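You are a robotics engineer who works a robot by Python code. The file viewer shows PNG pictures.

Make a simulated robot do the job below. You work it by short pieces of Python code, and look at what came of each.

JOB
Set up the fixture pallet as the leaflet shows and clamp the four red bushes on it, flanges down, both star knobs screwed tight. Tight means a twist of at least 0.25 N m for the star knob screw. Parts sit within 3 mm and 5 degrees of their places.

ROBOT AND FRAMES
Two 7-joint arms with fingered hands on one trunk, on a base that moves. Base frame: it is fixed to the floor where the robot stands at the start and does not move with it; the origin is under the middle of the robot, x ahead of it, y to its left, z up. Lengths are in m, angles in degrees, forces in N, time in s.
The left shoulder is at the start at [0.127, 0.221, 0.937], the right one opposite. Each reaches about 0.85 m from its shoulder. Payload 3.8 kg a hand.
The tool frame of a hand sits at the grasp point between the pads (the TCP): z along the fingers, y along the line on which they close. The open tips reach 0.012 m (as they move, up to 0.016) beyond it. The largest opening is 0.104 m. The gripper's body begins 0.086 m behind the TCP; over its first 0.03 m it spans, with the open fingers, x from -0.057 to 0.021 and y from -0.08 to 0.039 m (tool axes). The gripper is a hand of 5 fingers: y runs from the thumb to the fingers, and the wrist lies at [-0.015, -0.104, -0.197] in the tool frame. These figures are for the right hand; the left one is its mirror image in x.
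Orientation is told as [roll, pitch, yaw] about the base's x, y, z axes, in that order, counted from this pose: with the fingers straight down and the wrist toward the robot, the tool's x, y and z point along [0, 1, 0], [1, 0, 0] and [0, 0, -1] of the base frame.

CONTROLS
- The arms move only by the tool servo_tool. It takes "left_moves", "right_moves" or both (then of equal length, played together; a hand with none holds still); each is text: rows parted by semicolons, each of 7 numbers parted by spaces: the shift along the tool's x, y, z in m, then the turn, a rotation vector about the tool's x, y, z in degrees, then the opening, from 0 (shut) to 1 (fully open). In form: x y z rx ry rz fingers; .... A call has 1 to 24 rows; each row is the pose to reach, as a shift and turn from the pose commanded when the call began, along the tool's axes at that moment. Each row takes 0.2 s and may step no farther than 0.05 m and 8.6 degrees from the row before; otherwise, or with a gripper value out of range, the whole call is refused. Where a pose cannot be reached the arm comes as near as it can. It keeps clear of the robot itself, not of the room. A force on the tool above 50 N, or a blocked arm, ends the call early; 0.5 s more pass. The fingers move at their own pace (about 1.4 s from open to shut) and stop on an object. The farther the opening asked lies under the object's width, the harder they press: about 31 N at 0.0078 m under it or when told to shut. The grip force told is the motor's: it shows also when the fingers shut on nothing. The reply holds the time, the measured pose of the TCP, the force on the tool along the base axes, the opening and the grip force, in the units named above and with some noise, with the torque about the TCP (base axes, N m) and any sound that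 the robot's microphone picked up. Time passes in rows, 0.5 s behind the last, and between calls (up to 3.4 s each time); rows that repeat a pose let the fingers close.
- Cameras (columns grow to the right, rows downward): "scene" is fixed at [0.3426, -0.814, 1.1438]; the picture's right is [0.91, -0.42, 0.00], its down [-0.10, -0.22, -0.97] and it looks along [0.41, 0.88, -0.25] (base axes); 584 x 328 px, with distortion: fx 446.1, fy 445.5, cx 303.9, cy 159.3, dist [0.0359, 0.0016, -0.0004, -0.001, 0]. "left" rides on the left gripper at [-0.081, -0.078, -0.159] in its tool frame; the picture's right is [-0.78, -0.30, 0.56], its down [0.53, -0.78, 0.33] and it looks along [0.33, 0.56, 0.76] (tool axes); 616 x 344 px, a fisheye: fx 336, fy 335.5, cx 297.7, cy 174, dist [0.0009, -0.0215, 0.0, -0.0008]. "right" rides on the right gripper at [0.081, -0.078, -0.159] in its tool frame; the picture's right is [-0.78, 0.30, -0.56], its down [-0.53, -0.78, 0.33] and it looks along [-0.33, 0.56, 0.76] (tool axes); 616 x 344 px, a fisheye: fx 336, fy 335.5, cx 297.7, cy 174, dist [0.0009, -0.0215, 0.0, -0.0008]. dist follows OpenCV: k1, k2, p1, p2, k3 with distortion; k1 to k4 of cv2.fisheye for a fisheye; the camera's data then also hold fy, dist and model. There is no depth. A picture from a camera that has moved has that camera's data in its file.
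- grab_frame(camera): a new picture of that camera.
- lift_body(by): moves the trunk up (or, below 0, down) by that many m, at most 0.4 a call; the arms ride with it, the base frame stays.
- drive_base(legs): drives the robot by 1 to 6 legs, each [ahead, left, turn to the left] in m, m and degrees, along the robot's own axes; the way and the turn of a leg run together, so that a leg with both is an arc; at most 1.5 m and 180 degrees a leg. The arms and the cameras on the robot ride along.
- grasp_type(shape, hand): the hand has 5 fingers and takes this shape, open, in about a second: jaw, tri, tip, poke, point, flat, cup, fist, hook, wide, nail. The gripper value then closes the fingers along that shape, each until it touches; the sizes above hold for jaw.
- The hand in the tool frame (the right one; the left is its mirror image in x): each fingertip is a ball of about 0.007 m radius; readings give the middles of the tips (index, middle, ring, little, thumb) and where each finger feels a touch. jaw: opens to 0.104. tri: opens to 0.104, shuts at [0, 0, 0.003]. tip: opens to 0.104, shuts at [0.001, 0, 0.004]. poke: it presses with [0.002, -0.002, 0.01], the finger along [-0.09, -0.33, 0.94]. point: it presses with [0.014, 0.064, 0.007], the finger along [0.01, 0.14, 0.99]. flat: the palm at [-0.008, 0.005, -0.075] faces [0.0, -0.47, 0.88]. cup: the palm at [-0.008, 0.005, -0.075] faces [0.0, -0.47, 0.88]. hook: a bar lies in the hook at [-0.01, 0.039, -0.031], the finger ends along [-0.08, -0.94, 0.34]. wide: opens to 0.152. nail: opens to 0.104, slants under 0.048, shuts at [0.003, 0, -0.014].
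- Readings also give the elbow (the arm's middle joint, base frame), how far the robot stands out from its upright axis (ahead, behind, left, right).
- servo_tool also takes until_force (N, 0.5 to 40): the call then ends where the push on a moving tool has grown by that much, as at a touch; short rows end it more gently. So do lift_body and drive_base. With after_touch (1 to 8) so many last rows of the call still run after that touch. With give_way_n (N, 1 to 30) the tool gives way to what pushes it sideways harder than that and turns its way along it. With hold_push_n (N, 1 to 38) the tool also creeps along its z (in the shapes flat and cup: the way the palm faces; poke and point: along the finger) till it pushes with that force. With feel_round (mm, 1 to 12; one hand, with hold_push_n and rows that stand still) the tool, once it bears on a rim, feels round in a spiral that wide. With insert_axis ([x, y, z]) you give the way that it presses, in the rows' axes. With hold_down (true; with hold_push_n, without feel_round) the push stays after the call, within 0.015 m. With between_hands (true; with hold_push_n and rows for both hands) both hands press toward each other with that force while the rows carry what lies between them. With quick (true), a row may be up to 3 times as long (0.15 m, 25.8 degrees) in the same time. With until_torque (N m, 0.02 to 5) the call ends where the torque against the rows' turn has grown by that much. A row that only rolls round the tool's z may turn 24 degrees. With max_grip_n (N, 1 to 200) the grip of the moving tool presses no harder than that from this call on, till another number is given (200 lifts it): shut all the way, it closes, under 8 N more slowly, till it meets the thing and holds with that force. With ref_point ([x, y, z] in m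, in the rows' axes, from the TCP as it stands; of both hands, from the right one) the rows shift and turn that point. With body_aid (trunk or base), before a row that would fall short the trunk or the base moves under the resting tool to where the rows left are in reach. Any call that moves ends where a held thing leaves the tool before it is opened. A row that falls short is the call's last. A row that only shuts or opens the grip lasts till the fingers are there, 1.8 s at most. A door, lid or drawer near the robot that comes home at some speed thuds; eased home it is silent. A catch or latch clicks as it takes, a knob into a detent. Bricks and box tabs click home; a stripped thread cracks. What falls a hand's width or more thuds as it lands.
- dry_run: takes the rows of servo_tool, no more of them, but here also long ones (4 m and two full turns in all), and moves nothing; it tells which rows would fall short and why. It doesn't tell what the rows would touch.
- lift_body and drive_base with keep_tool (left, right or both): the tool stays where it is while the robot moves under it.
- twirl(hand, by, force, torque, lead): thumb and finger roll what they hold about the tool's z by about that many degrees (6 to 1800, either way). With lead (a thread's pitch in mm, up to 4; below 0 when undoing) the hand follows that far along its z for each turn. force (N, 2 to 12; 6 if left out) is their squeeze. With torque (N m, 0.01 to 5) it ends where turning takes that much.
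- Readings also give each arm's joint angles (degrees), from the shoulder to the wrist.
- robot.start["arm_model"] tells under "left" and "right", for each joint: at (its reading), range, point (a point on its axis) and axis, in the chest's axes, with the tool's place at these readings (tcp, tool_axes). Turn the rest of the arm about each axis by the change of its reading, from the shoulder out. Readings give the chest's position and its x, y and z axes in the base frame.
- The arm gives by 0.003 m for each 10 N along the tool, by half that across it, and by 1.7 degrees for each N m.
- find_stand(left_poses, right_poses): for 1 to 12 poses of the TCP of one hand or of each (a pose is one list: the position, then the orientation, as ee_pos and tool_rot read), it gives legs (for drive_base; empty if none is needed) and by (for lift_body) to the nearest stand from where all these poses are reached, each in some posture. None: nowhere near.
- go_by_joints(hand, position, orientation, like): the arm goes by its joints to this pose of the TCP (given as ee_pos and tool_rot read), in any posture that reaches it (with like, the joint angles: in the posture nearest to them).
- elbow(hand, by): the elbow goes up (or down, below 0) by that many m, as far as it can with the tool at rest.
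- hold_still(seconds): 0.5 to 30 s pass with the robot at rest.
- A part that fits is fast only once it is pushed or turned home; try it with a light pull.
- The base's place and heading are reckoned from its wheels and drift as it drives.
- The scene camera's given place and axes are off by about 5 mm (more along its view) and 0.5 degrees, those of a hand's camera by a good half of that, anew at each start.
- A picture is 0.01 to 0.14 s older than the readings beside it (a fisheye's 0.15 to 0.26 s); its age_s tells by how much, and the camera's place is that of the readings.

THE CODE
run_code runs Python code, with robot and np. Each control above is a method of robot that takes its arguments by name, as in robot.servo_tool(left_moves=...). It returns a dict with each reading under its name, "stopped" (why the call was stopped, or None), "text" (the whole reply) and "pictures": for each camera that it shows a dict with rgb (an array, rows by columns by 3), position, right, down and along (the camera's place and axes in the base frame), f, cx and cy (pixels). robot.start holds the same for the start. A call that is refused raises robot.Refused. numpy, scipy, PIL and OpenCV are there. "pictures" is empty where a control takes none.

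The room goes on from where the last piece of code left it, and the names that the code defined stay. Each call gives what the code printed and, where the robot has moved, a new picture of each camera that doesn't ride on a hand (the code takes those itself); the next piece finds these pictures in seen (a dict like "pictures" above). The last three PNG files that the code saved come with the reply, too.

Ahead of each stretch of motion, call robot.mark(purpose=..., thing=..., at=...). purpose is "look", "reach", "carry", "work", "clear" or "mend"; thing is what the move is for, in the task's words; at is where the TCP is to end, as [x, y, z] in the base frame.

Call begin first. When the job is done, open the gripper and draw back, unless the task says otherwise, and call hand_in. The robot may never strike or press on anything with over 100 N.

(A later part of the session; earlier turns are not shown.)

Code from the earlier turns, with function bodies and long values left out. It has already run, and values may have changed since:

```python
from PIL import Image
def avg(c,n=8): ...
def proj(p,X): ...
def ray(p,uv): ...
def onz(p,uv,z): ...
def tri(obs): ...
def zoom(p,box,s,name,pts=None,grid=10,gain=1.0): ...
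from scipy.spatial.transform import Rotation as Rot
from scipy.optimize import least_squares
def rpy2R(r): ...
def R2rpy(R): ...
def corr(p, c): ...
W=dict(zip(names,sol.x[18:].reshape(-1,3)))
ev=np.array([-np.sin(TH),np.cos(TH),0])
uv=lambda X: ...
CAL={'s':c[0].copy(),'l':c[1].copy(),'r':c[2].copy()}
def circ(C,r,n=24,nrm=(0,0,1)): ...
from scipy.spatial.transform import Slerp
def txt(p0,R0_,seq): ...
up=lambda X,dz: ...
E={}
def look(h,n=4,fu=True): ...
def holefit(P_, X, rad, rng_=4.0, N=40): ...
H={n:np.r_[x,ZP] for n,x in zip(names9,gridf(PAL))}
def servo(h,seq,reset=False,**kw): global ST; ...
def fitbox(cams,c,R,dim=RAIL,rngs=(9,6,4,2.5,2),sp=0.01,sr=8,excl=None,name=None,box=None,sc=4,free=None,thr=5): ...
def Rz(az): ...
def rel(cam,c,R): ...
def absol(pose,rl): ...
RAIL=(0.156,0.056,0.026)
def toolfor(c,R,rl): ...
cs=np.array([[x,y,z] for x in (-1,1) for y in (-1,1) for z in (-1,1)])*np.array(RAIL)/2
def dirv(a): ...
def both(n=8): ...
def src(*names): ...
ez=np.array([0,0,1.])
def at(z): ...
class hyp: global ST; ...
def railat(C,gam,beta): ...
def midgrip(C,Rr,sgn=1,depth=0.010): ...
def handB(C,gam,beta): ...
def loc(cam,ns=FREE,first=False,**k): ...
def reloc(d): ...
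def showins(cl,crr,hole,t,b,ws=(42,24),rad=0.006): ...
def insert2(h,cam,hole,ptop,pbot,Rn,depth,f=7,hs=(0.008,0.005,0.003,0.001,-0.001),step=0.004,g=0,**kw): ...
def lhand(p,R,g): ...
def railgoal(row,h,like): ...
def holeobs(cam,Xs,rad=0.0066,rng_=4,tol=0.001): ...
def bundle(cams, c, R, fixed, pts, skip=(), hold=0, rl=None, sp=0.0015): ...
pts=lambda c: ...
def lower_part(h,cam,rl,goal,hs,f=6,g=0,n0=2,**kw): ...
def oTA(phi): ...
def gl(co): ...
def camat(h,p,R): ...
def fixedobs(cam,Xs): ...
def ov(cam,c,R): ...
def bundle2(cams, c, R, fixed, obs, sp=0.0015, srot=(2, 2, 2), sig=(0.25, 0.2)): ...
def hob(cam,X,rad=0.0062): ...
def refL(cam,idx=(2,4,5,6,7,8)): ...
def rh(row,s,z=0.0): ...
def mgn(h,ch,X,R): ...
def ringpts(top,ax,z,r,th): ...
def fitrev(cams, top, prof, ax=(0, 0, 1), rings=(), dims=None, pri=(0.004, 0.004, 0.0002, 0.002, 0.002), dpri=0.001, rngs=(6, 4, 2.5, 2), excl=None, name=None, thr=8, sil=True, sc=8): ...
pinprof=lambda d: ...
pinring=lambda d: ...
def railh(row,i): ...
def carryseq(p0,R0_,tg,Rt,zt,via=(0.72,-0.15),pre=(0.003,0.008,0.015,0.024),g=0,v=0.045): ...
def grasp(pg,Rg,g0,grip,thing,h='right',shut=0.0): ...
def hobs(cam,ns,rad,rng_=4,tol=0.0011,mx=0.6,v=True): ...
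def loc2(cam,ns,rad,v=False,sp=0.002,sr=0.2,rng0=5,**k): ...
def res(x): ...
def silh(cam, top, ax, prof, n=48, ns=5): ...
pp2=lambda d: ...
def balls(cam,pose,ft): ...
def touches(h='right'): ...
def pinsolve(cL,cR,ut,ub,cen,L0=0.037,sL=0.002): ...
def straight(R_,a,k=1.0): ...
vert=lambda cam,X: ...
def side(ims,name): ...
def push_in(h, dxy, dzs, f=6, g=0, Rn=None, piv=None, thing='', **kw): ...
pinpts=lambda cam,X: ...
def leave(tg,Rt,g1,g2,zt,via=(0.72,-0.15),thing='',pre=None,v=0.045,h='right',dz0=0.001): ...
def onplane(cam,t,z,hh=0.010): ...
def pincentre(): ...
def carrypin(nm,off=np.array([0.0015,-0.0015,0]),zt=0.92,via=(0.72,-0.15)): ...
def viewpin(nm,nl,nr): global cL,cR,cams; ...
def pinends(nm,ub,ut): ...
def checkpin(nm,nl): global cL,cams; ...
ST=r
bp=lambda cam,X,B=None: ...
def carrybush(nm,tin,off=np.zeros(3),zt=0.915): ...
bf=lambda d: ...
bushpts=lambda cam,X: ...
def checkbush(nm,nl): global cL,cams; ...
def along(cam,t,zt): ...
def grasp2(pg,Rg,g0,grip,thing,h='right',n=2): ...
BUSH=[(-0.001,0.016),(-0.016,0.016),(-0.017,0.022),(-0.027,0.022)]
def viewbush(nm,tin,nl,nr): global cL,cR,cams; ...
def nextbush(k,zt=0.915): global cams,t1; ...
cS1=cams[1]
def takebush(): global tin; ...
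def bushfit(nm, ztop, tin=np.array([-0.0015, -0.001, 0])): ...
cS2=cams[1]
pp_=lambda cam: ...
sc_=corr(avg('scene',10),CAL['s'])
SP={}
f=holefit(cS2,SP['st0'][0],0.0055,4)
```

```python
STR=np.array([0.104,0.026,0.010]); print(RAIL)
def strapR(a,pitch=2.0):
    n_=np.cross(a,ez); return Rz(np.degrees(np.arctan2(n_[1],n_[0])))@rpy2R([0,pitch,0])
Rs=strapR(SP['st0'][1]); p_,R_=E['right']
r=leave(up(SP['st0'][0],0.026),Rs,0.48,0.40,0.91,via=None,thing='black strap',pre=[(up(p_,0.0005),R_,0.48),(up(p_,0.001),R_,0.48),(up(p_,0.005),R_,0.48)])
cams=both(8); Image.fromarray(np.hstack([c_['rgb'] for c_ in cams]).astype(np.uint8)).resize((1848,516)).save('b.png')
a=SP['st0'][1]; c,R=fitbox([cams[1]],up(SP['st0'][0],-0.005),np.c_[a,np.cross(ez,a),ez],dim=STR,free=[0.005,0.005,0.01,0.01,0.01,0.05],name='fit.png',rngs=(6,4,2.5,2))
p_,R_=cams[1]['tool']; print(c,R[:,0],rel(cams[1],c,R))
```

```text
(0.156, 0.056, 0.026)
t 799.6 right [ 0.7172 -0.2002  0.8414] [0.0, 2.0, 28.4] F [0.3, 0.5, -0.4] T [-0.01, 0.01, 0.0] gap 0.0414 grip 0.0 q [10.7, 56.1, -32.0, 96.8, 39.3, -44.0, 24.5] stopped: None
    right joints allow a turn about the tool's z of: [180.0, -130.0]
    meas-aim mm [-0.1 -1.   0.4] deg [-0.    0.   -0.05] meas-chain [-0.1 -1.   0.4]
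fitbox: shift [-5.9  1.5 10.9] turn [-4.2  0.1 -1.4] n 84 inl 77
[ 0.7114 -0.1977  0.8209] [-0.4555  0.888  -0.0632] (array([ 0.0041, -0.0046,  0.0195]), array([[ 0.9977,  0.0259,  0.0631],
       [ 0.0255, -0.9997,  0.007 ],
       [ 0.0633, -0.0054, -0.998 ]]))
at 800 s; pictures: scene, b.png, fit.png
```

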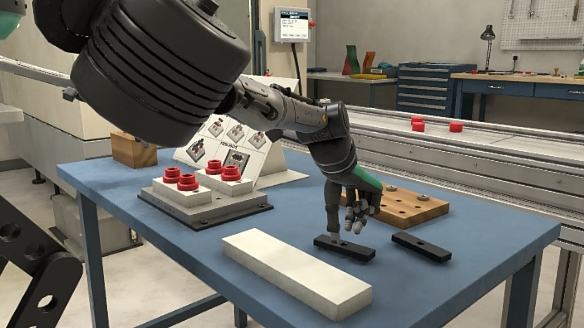

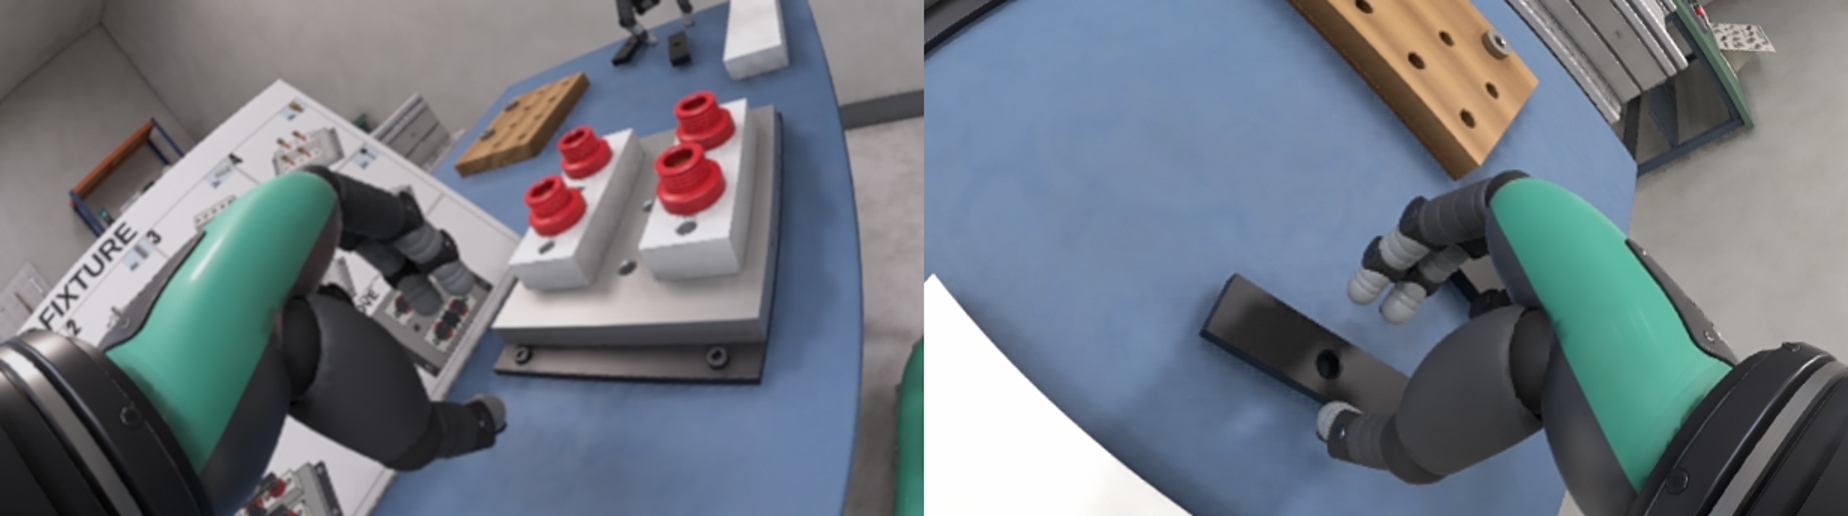

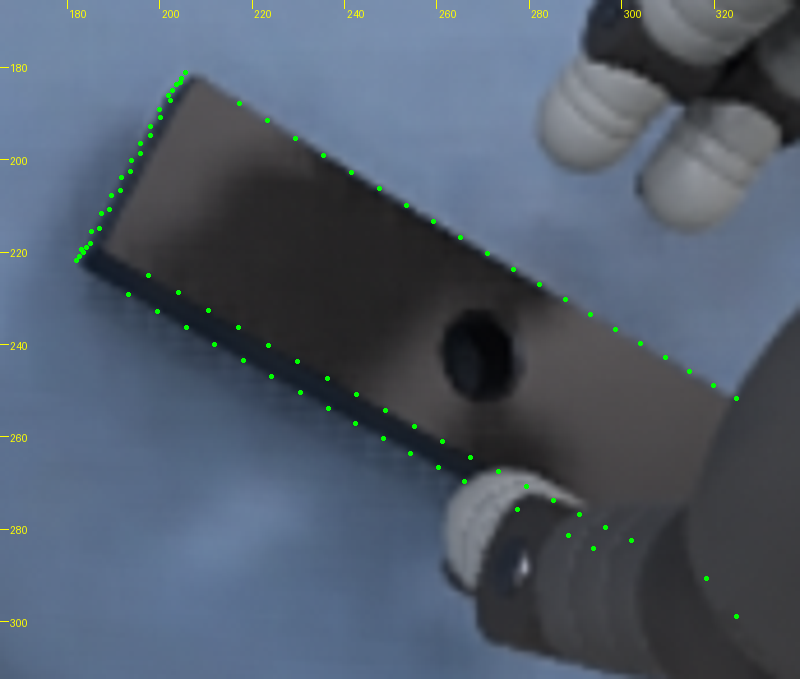

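```python
cR=cams[1]
h1=np.array([198.0,64.5]); h2=np.array([269.6,242.4])
for nm,obs in (('hole',[(cS2,h1),(cR,h2)]),('hole S1',[(cS1,np.array([285.0,127.3])),(cR,h2)]),('corner',[(cS2,np.array([149.8,31])),(cR,np.array([207.5,181.5]))]),('corner S1',[(cS1,np.array([241.5,87.5])),(cR,np.array([207.5,181.5]))])):
    X,e=tri(obs); print(nm,X,e)
Q=onz(cR,np.array([[207.5,181.5],[187,218.5],[269.6,242.4],[320,248.5]]),0.815); print(Q,np.linalg.norm(Q[0]-Q[1]),np.linalg.norm((Q[0]+Q[1])/2-Q[2]),np.degrees(np.arctan2(*(Q[0]-Q[3])[1::-1]))-90)
sc_=corr(avg('scene',8),CAL['s']); ft=np.array(ST['right_fingertips'])[[0,1,4]]
zoom(sc_,(305,205,385,270),12,'z0.png',grid=10,gain=1.5,pts=np.vstack([balls(sc_,cR['tool'],ft),proj(sc_,circ(Q[2],0.0063,12))]))
```

```text
hole [ 0.7177 -0.1985  0.814 ] [[-0.8, 0.2], [1.1, -0.1]]
hole S1 [ 0.7182 -0.1985  0.8114] [[0.2, 0.0], [-0.2, -0.1]]
corner [ 0.7041 -0.1455  0.8144] [[-0.6, 0.1], [0.9, -0.0]]
corner S1 [ 0.7045 -0.146   0.813 ] [[-0.9, -0.5], [1.2, 0.8]]
[[ 0.7032 -0.1453  0.815 ]
 [ 0.6795 -0.1576  0.815 ]
 [ 0.7164 -0.1979  0.815 ]
 [ 0.7464 -0.2235  0.815 ]] 0.026741100897709043 0.05274981989055166 28.911561459865155
at 800 s; pictures: z0.png
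```

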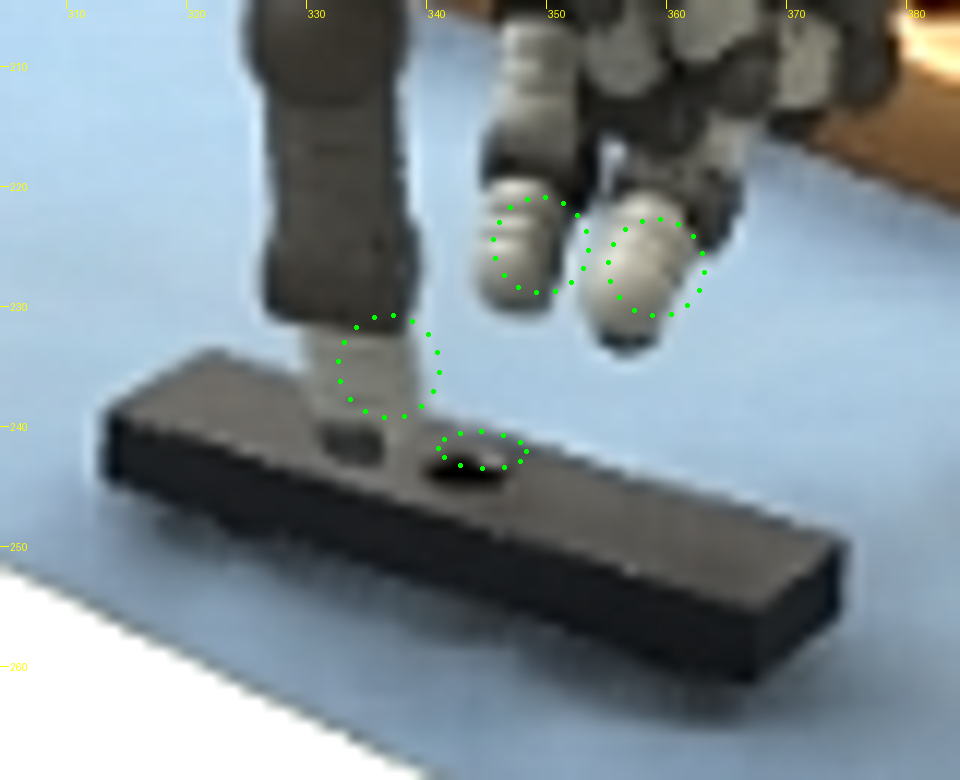

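```python
STR=np.array([0.105,0.0265,0.010])
Rs=Rz(28.9)@rpy2R([0,2,0]); pg=up(Q[2],0.0005)
r=grasp2(pg,Rs,0.40,16,'black strap')
cR=look('right',8); p_,R_=cR['tool']; a=np.r_[dirv(118.9),0]
c,R=fitbox([cR],up(Q[2],-0.005),np.c_[a,np.cross(ez,a),ez],dim=STR,free=[0.003,0.003,0.001,0.01,0.01,0.05],name='fit.png',rngs=(5,3,2)); rlS=rel(cR,c,R); print(rlS)
zoom(corr(avg('scene',6),CAL['s']),(305,205,385,270),10,'z0.png',grid=10,gain=1.5)
```

```text
t 802.7 right [ 0.7167 -0.1995  0.8167] [-0.2, 2.3, 28.9] F [-0.4, 0.2, 0.1] T [0.04, -0.02, -0.01] gap 0.0246 grip 15.8 q [10.8, 53.7, -33.4, 93.2, 38.0, -41.8, 23.1] stopped: None
    right_mean force: [-0.07, 0.45, 0.33]
    right_touch: [[0.0083, 0.0144, 0.0041], [-0.0089, 0.0144, 0.0034], -, -, [0.0001, -0.0127, 0.0023]]
    right joints allow a turn about the tool's z of: [160.0, -110.0]
    meas-aim mm [ 0.3 -1.6  1.2] deg [-0.32  0.17  0.01] meas-chain [ 1.1 -1.2  0.4]
[[0.0076, 0.0191, 0.0043], [-0.0094, 0.0188, 0.0029], [-0.0249, -0.0073, -0.0631], [-0.0357, -0.0071, -0.0678], [-0.0003, -0.0184, 0.0035]]
fitbox: shift [-4.2 -0.7 11.1] turn [-5.7  0.1 -1.6] n 63 inl 55
(array([ 0.0023, -0.0037, -0.005 ]), array([[ 0.9961,  0.0296,  0.0833],
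       [ 0.0285, -0.9995,  0.0144],
       [ 0.0837, -0.012 , -0.9964]]))
at 803 s; pictures: scene, fit.png, z0.png
```

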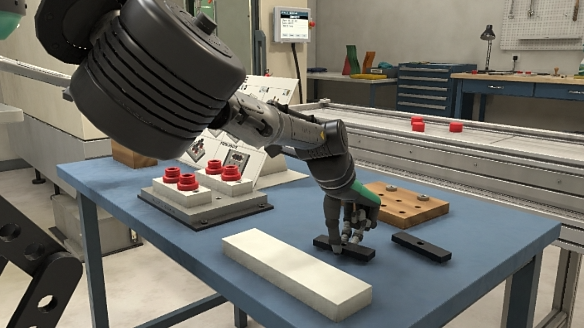

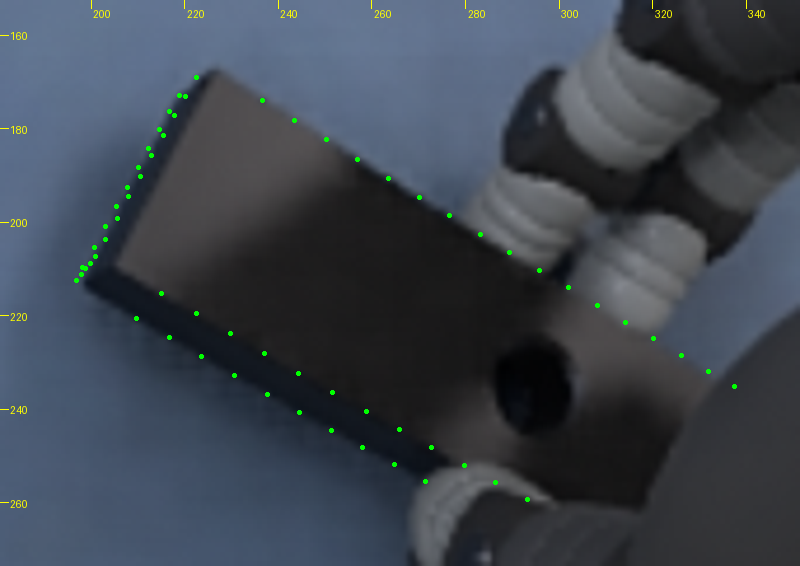

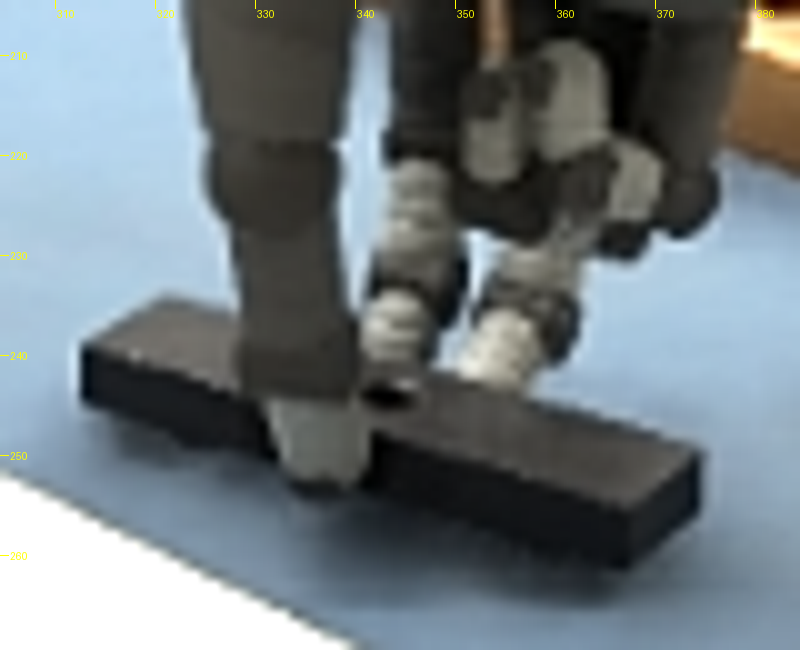

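```python
def strap_inhand(cam,hole,cor,yc):
    p_,R_=cam['tool']; v_=R_.T@ray(cam,np.array(hole,float))[0]; C=R_.T@(cam['position']-p_); X=C+v_*(yc-C[1])/v_[1]; print('hole in tool',(X*1000).round(1))
    Xw=p_+R_@X; Q=onz(cam,np.array(cor,float),Xw[2]); m=Q.mean(0); a=m-Xw; print('half length',np.linalg.norm(a),'width',np.linalg.norm(Q[0]-Q[1])); a/=np.linalg.norm(a)
    return rel(cam,up(Xw,-0.005),np.c_[a,np.cross(ez,a),ez])
rlS=strap_inhand(cR,(294.5,235),[(226.5,167.5),(205.3,210)],0.0008); print(rlS)
ZBT=0.0283
def strapgoal(row,h):
    c_,R_=railgoal(row,0,np.r_[ev[:2],0]); return up(c_,0.013+ZBT+0.005+h),R_
tg,Rt=toolfor(*strapgoal(2,0.013),rlS); print(tg,R2rpy(Rt))
sq=carryseq(*E['right'],tg,Rt,0.92,via=None,pre=(0.004,0.012)); d=robot.dry_run(right_moves=txt(*E['right'],sq))['text'].split('\n')[0]; print(len(sq),d)
for s in sq[2::2]:
    c_,R_=absol(s[:2],rlS); print(uv(c_).round(3),end=' ')
```

```text
hole in tool [-0.3  0.8 -0.1]
half length 0.0523315272283265 width 0.02717149930843508
(array([-0.0003,  0.001 ,  0.0049]), array([[ 1.    , -0.0076, -0.0019],
       [-0.0077, -0.9993, -0.0372],
       [-0.0016,  0.0373, -0.9993]]))
[0.6077 0.1683 0.9033] [-0.1079  2.1346 16.2322]
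15 every row is in reach
[ 0.626 -0.402  0.837] [ 0.626 -0.397  0.905] [ 0.627 -0.311  0.915] [ 0.629 -0.222  0.915] [ 0.63  -0.133  0.915] [ 0.631 -0.047  0.915] [ 0.631 -0.019  0.898]
at 803 s; pictures: scene
```

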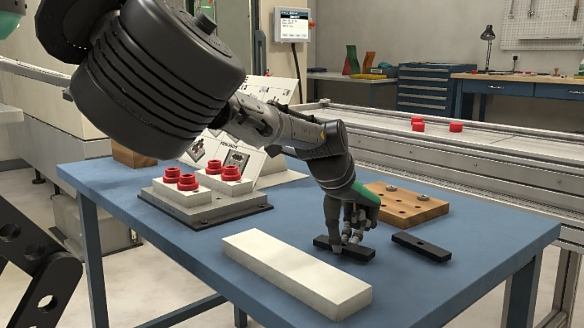

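```python
robot.mark(purpose="carry",thing="black strap",at=[float(x) for x in tg])
r=servo('right',sq,reset=True); print(ST['right_fingertips'])
cams=both(8); cL,_=loc2(cams[0],['f4','n4','h12'],0.0057); cR,_=loc2(cams[1],['f4','h12','h11','n4'],0.0064,v=True)
Image.fromarray(np.hstack([c_['rgb'] for c_ in cams]).astype(np.uint8)).resize((1848,516)).save('b.png')
c,R=absol(cR['tool'],rlS); cs_=cs/np.array([0.078,0.028,0.013])*STR/2
spts=lambda cam,c,R:np.vstack([proj(cam,c+cs_@R.T),proj(cam,circ(c+R[:,2]*0.005,0.0063,12,R[:,2]))])
zoom(cL,(315,55,425,165),8,'z0.png',pts=spts(cL,c,R),grid=10,gain=1.3); zoom(cR,(170,140,370,300),5.5,'z1.png',pts=spts(cR,c,R),grid=10,gain=1.3)
```

```text
t 806.2 right [0.6072 0.1656 0.9031] [-0.2, 2.6, 16.1] F [-0.2, 0.7, -2.4] T [0.0, 0.02, -0.02] gap 0.0238 grip 15.7 q [36.8, 1.5, -55.1, 80.4, 0.0, -82.8, 59.7] stopped: None
    right_touch: [[0.0099, 0.0139, 0.0042], [-0.0088, 0.0151, 0.0039], -, -, [0.0002, -0.0133, 0.002]]
    right joints allow a turn about the tool's z of: [40.0, -120.0]
    meas-aim mm [-0.5 -2.7 -0.2] deg [-0.22  0.42 -0.13] meas-chain [-0.3 -3.3 -0.8]
[[0.0091, 0.0187, 0.0046], [-0.0094, 0.0188, 0.0029], [-0.0251, -0.0057, -0.0651], [-0.0372, -0.0047, -0.0715], [-0.0003, -0.0184, 0.0035]]
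pnp: tool shift mm [-0.2  1.8 -1.5] rms px 0.23
pnp: tool shift mm [-0.2  1.8 -1.5] rms px 0.23
pnp: tool shift mm [-0.5  2.5  4.1] rms px 0.23
   f4 [ 0.  -0.3] 6.5 0.15 40 
   h12 [-0.1  0.2] 6.8 0.18 40 
   h11 [0.1 0.1] 6.8 0.17 40 
pnp: tool shift mm [-0.5  2.5  4.1] rms px 0.24
at 806 s; pictures: scene, b.png, z0.png, z1.png
```

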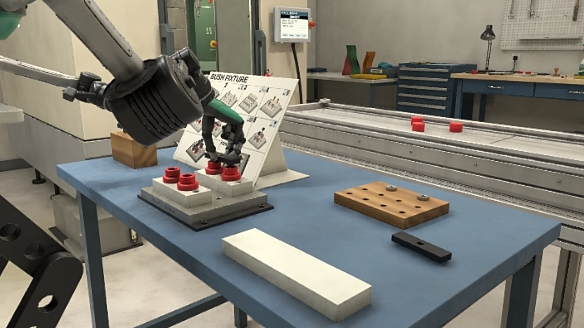

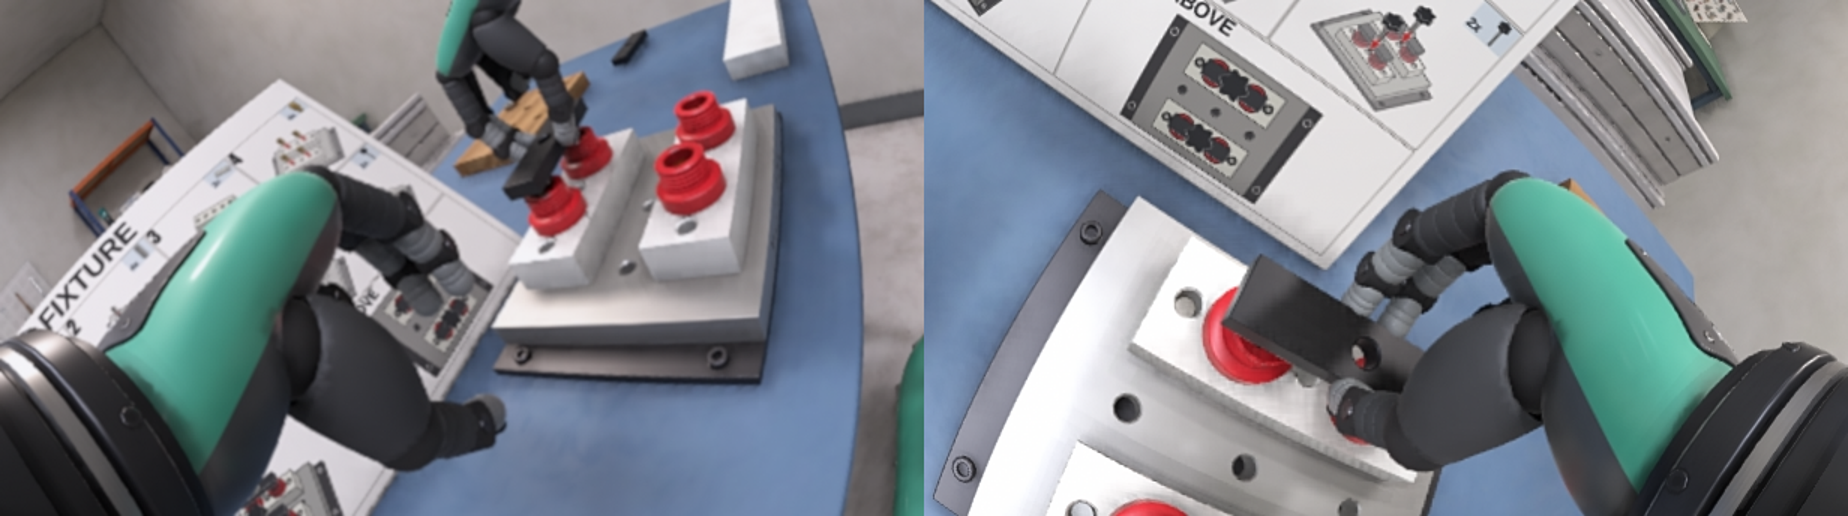

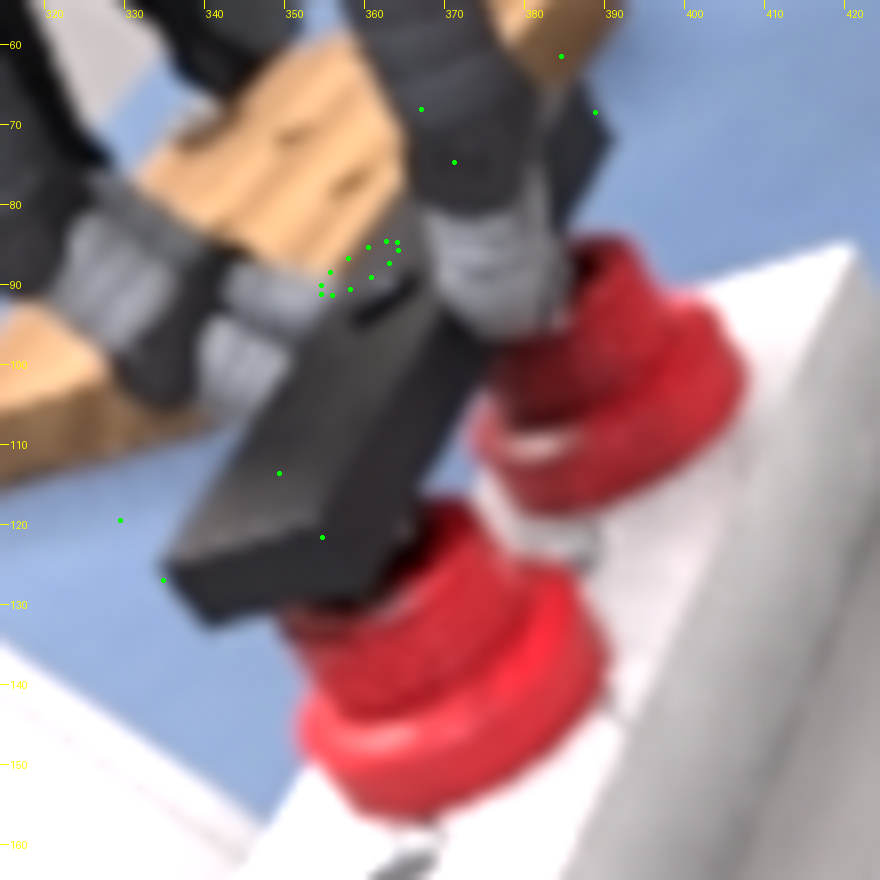

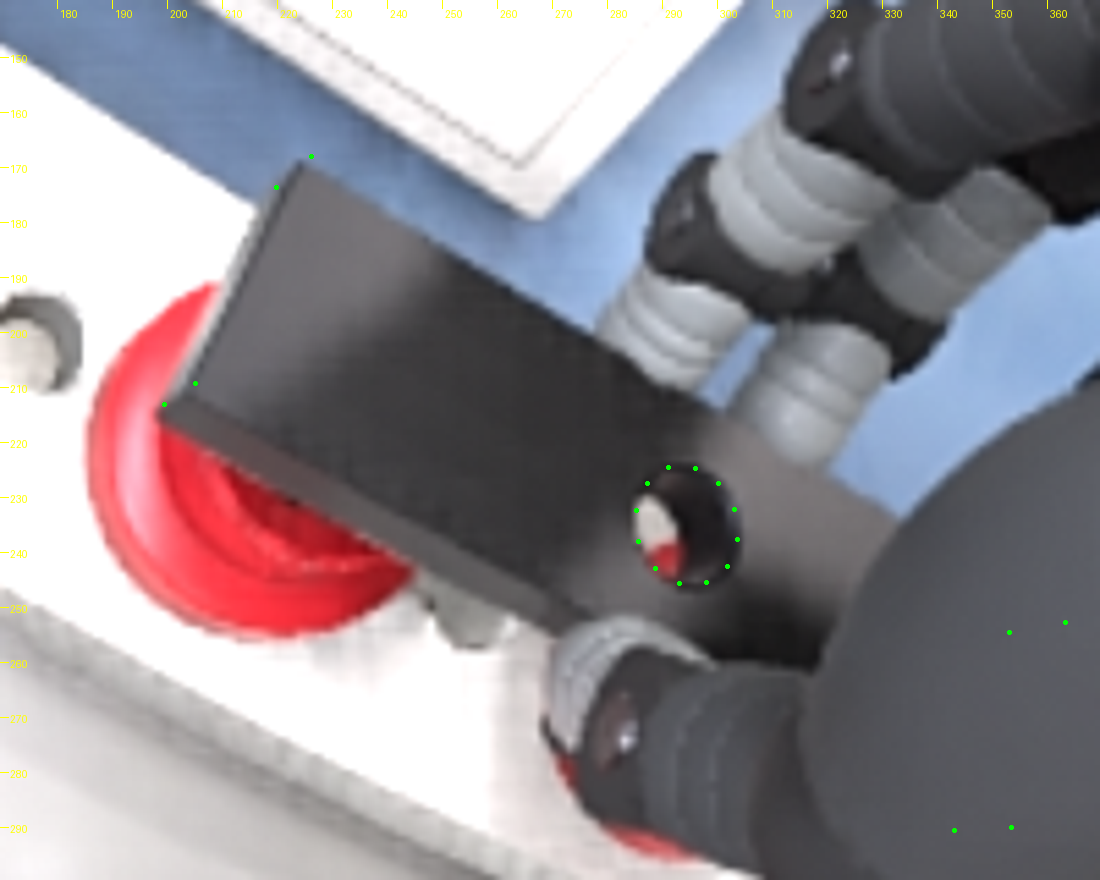

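```python
hx,hy,hz=STR/2
# strap frame: x to the left end, y = ez x a (toward the robot), z up
def strapsolve(row,pl,pr,rl,nms):
    p_,R_=cR['tool']; c0_,R0_=absol((p_,R_),rl); v_=c0_-cR['position']; v_/=np.linalg.norm(v_)
    def un(x): return c0_+x[:3],Rot.from_rotvec(x[3:6]).as_matrix()@R0_,corr(cR,np.r_[v_*x[6],0,0,0])
    def res(x):
        c_,R2,c2=un(x); o=[(proj(cL,c_+R2@np.array(q))[0]-u_)/0.6 for q,u_ in pl]+[(proj(c2,c_+R2@np.array(q))[0]-u_)/0.4 for q,u_ in pr]
        return np.concatenate(o+[(x[:3]-v_*x[6])/0.0012,x[3:6]/np.radians(2),[x[6]/0.01]])
    s=least_squares(res,np.zeros(7),x_scale=.001); c_,R2,c2=un(s.x); print('slide',(s.x[6]*1000).round(1),'res',s.fun[:-7].round(1))
    gc,gR=strapgoal(row,0); print('strap vs nominal: mm',(gR.T@(c_-gc)*1000).round(1),'deg',np.degrees(Rot.from_matrix(gR.T@R2).as_rotvec()).round(1))
    for nm in nms:
        t,a,_=fitrev([cL,c2],up(H[nm],0.028),BUSH,pri=(0.002,0.002,0.002,0.005,0.005),rngs=(3,2,1.5),name=nm+'.png'); print(nm,(gR.T@(t-H[nm])*1000).round(1))
    return c_,R2,(p_+v_*s.x[6],R_),c2
pl=[((hx,-hy,hz),(334.3,125.3)),((hx,hy,hz),(354,119.5)),((hx,-hy,-hz),(340.3,133.3)),((-hx,hy,-hz),(391.3,71.8)),((0,0,hz),(362.3,92.3))]
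pr=[((hx,-hy,hz),(224.3,168.5)),((hx,hy,hz),(203.5,210.3)),((hx,hy,-hz),(198,214.3)),((0,0,hz),(294.3,235.3))]
c,R,tp_,c2=strapsolve(2,pl,pr,rlS,['f3'])
```

```text
slide -4.5 res [-1.4 -0.6 -1.4 -0.3 -2.3 -2.  -1.6 -2.2 -0.6 -0.9 -0.2  2.3 -0.5 -0.6  0.8 -0.  -1.9 -0.1]
strap vs nominal: mm [ 1.  -0.1 12.9] deg [ 0.6  2.3 -0. ]
fitrev: shift [ 1.6 -1.1  0.6] tilt [ 3.5 -0.1] dims [] n 106 inl 73
f3 [-1.6 -1.2 28.6]
at 806 s; pictures: f3.png
```

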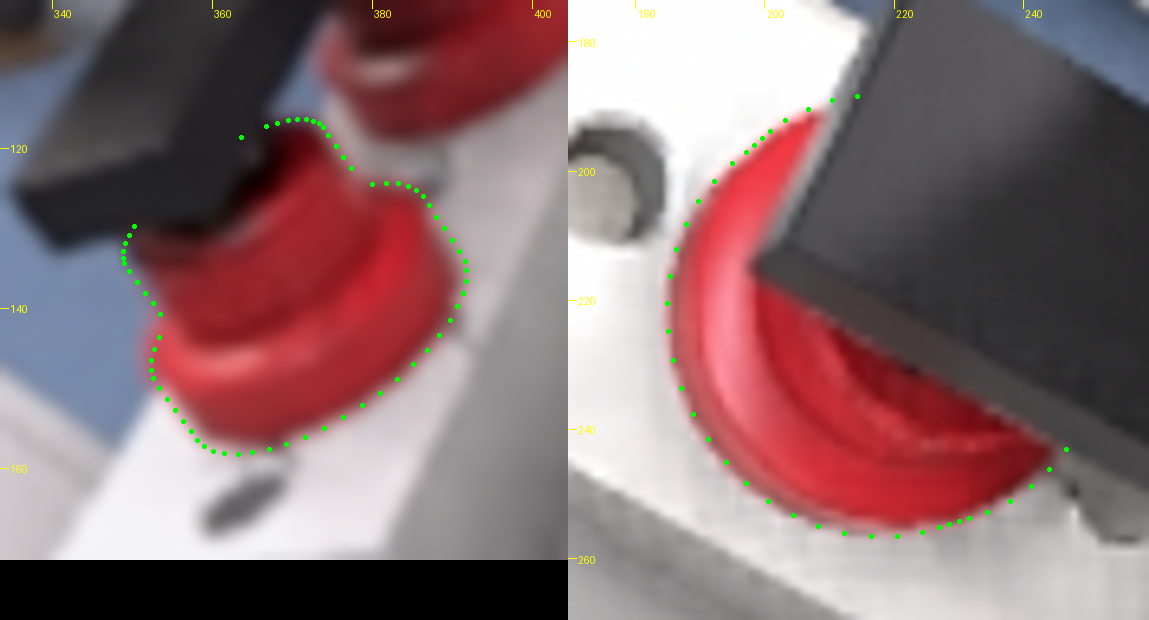

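```python
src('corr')
def slid(cam,d):
    q=dict(cam); q['position']=cam['position']+d; q['tool']=(cam['tool'][0]+d,cam['tool'][1]); return q
def strapsolve(row,pl,pr,rl,nms):
    p_,R_=cR['tool']; c0_,R0_=absol((p_,R_),rl); v_=up(strapgoal(row,0)[0],-0.03)+np.r_[ev[:2],0]*0.03-cR['position']; v_/=np.linalg.norm(v_)
    def un(x): return c0_+x[:3],Rot.from_rotvec(x[3:6]).as_matrix()@R0_,slid(cR,v_*x[6])
    def res(x):
        c_,R2,c2=un(x); o=[(proj(cL,c_+R2@np.array(q))[0]-u_)/0.6 for q,u_ in pl]+[(proj(c2,c_+R2@np.array(q))[0]-u_)/0.4 for q,u_ in pr]
        return np.concatenate(o+[(x[:3]-v_*x[6])/0.0012,x[3:6]/np.radians(2),[x[6]/0.01]])
    s=least_squares(res,np.zeros(7),x_scale=.001); c_,R2,c2=un(s.x); print('slide',(s.x[6]*1000).round(1),'res',s.fun[:-7].round(1))
    gc,gR=strapgoal(row,0); print('strap vs nominal: mm',(gR.T@(c_-gc)*1000).round(1),'deg',np.degrees(Rot.from_matrix(gR.T@R2).as_rotvec()).round(1))
    for nm in nms:
        t,a,_=fitrev([cL,c2],up(H[nm],0.028),BUSH,pri=(0.002,0.002,0.002,0.0005,0.0005),rngs=(3,2,1.5),name=nm+'.png'); print(nm,(gR.T@(t-a*0.02-H[nm])*1000).round(1))
    return c_,R2,c2['tool'],c2
c,R,tp_,c2=strapsolve(2,pl,pr,rlS,['f3'])
```

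```text
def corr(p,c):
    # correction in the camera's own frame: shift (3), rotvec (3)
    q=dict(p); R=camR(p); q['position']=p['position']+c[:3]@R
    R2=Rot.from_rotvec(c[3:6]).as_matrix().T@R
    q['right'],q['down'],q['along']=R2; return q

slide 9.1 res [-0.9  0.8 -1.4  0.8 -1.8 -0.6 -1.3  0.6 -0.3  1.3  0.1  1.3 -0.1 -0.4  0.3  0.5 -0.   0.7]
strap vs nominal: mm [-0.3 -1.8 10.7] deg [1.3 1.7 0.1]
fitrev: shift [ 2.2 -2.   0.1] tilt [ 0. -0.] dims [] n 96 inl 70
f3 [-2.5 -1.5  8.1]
at 806 s; pictures: f3.png
```

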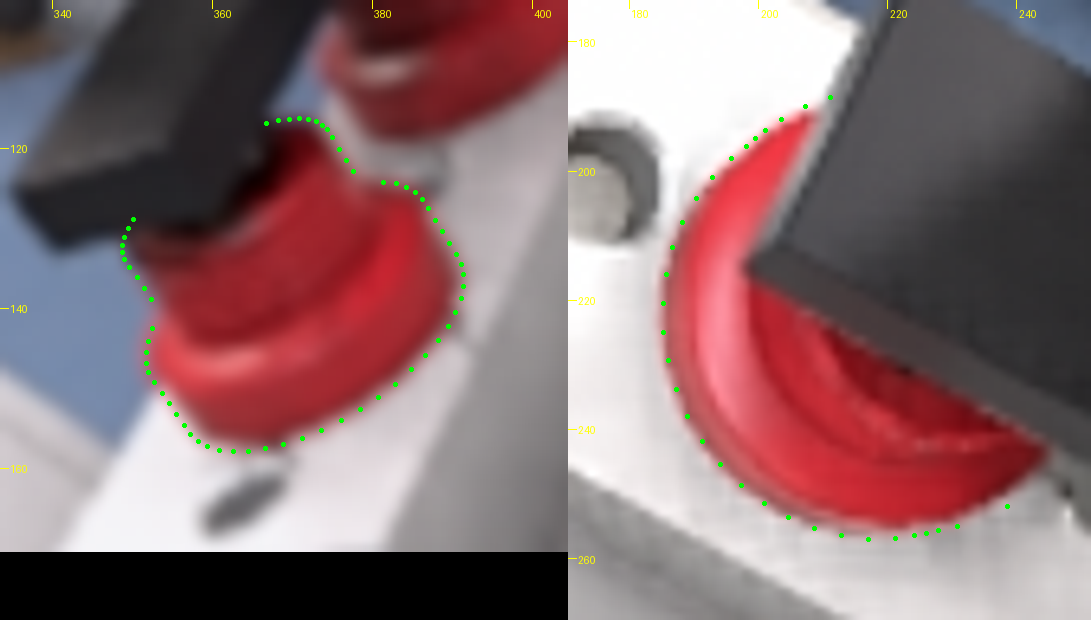

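```python
def lowerstrap(row,c,R,tp_,adj,hs):
    gc,gR=strapgoal(row,0); rl=rel({'tool':tp_},c,R); Rg_=Slerp([0,1],Rot.from_matrix([R,gR]))(0.8).as_matrix()
    return lower_part('right',{'tool':tp_},rl,(gc+gR@np.r_[adj,0],Rg_),hs,f=6)
THING='black strap'
r=lowerstrap(2,c,R,tp_,(-1.3e-3,-1.1e-3),(0.009,0.007,0.005,0.003,0.001,-0.001,-0.003))
def checkstrap(row,box):
    global cams,cL
    cams=both(8); cL,_=loc2(cams[0],['f4','n4','h12'],0.0057); gc,gR=strapgoal(row,0)
    side([zoom(cL,box,7,'z0.png',pts=spts(cL,gc,gR),grid=10,gain=1.3),zoom(cams[1],(170,140,370,300),4.5,'z0.png',grid=10,gain=1.3)],'z0.png')
checkstrap(2,(315,55,425,165))
```

```text
t 808.3 right [0.6094 0.1667 0.8939] [1.1, 1.3, 16.2] F [-0.1, 0.9, -0.9] T [0.02, -0.06, -0.02] gap 0.0237 grip 15.8 q [35.4, 2.4, -55.3, 80.7, -1.1, -80.1, 60.8] stopped: stopped in row 7 (right hand): the force on the tool changed by as much as was asked; the commanded pose now lies on the row's line, as far along as the tool got
    right_touch: [[0.0092, 0.0146, 0.0041], [-0.0091, 0.016, 0.0028], -, -, [-0.0005, -0.014, 0.0018]]
    right joints allow a turn about the tool's z of: [40.0, -120.0]
    stopped in row 7 (right hand): the force on the tool changed by as much as was asked; the commanded pose now lies on the row's line, as far along as the tool got
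    meas-aim mm [-0.7 -0.5  7.7] deg [ 0.04 -0.15 -0.1 ] meas-chain None
above goal mm [-0.7 -0.5  4.7]
pnp: tool shift mm [ 0.1  1.6 -1.6] rms px 0.24
pnp: tool shift mm [ 0.3  1.5 -1.7] rms px 0.25
at 808 s; pictures: scene, z0.png
```

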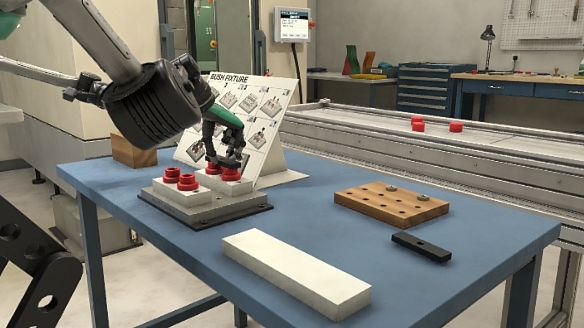

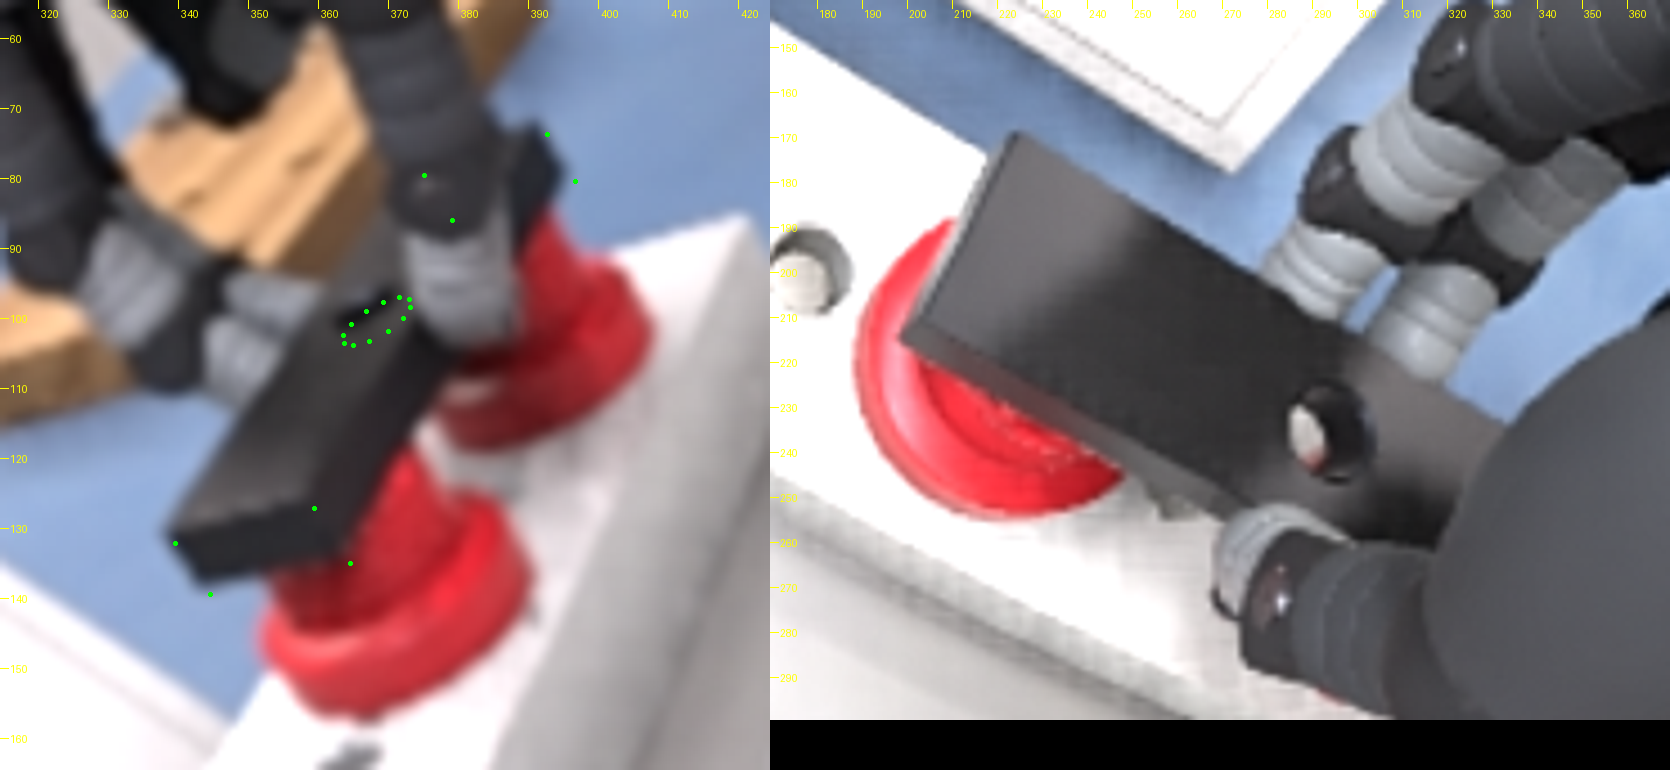

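```python
sc_=corr(avg('scene',16),CAL['s']); zoom(sc_,(195,145,255,190),16,'z0.png',grid=10,gain=1.6)
```

```text
at 808 s; pictures: z0.png
```

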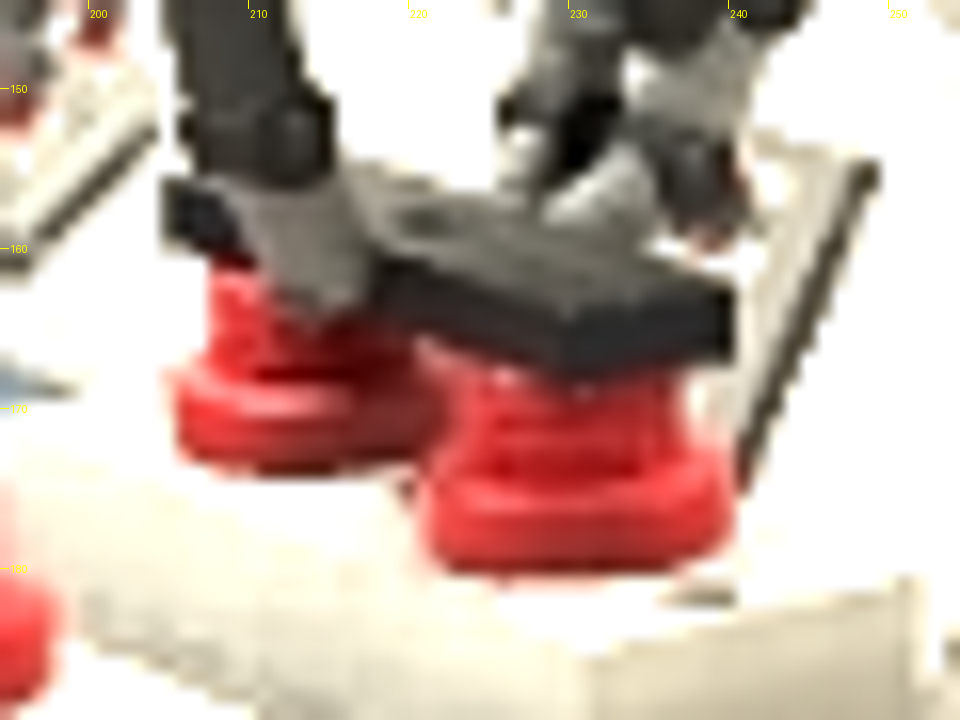

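```python
p_,R_=E['right']
robot.mark(purpose="clear",thing="black strap",at=[float(x) for x in up(p_,0.004)])
r=servo('right',[(p_,R_,0.42),(p_,R_,0.42),(up(p_,0.001),R_,0.42),(up(p_,0.004),R_,0.42)],reset=True)
checkstrap(2,(315,55,425,165))
```

```text
t 810.5 right [0.6084 0.1659 0.8971] [1.1, 1.3, 16.1] F [0.0, 0.3, 0.4] T [0.0, -0.02, 0.01] gap 0.0436 grip 0.1 q [35.4, 2.5, -55.1, 81.3, -1.0, -80.6, 60.7] stopped: None
    right joints allow a turn about the tool's z of: [40.0, -120.0]
    meas-aim mm [-0.2 -1.1 -2.3] deg [ 0.07  0.05 -0.07] meas-chain [-0.2 -1.1 -2.3]
pnp: tool shift mm [ 0.5  1.1 -2. ] rms px 0.31
pnp: tool shift mm [ 0.1  1.5 -1.6] rms px 0.23
at 811 s; pictures: scene, z0.png
```

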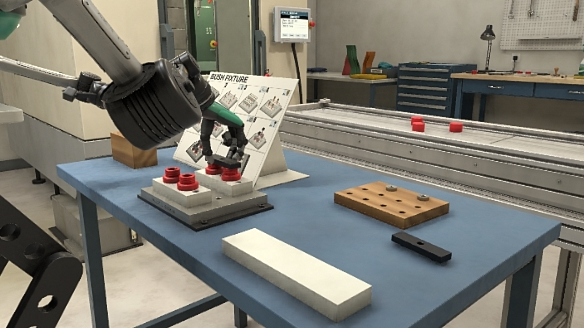

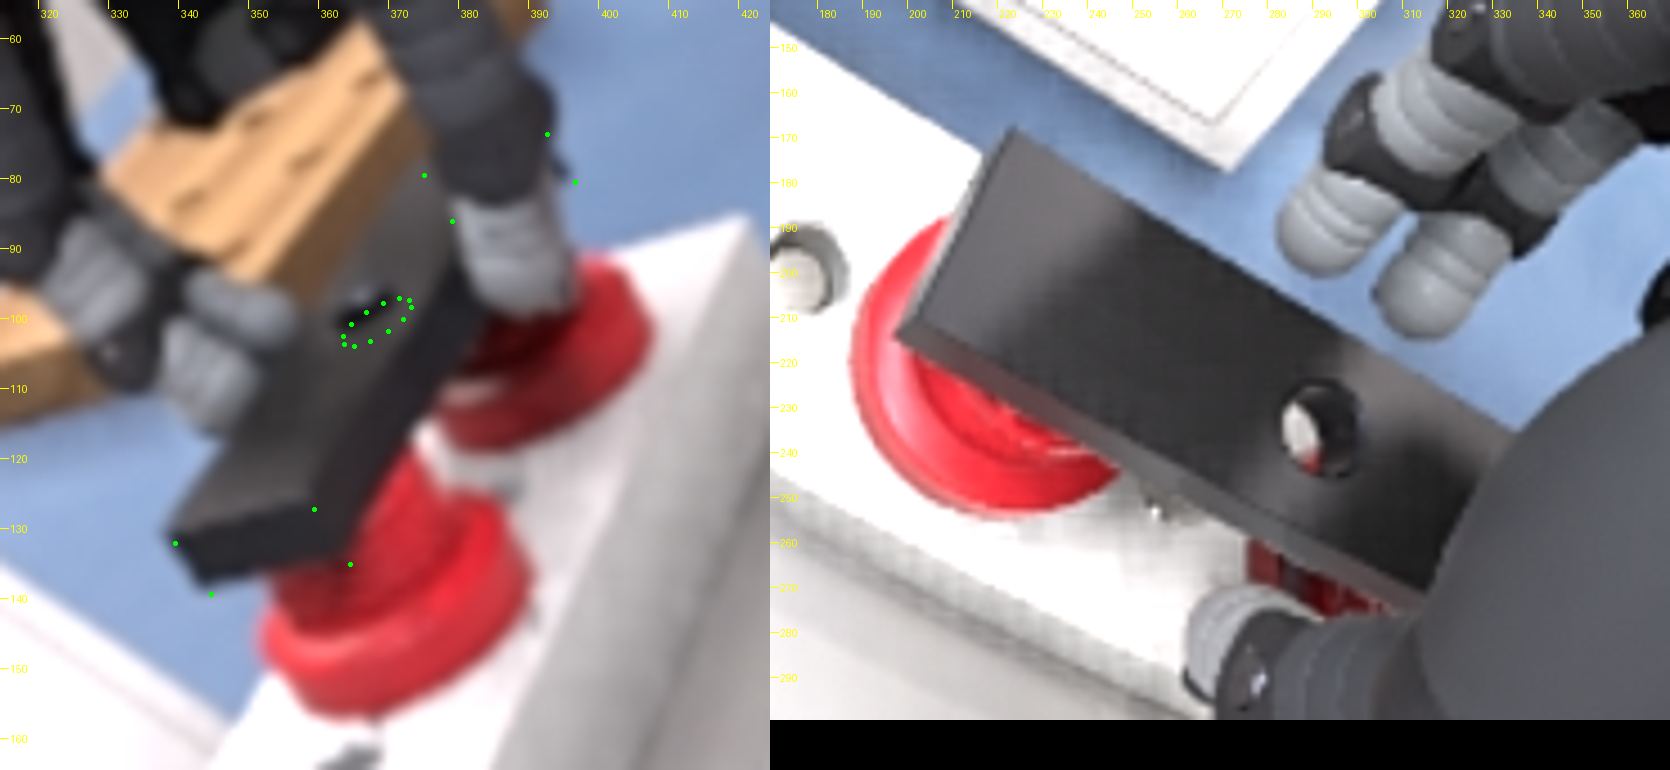

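```python
cR,_=loc2(cams[1],['f4','h12','h11','n4'],0.0064,v=True)
zoom(cL,(330,105,400,165),14,'z0.png',grid=5,gain=1.8)
zoom(cR,(165,160,320,270),7,'z1.png',grid=10,gain=1.2)
sc_=corr(avg('scene',16),CAL['s']); zoom(sc_,(195,145,255,190),16,'z2.png',grid=5,gain=1.0)
```

```text
pnp: tool shift mm [ 0.1  1.2 -0. ] rms px 0.28
   f4 [ 0.1 -0.2] 6.7 0.2 40 
   h12 [-0.3  0.1] 6.8 0.16 40 
   h11 [0.2 0.3] 6.5 0.28 40 
pnp: tool shift mm [0.1 1.2 0.2] rms px 0.3
at 811 s; pictures: z0.png, z1.png, z2.png
```

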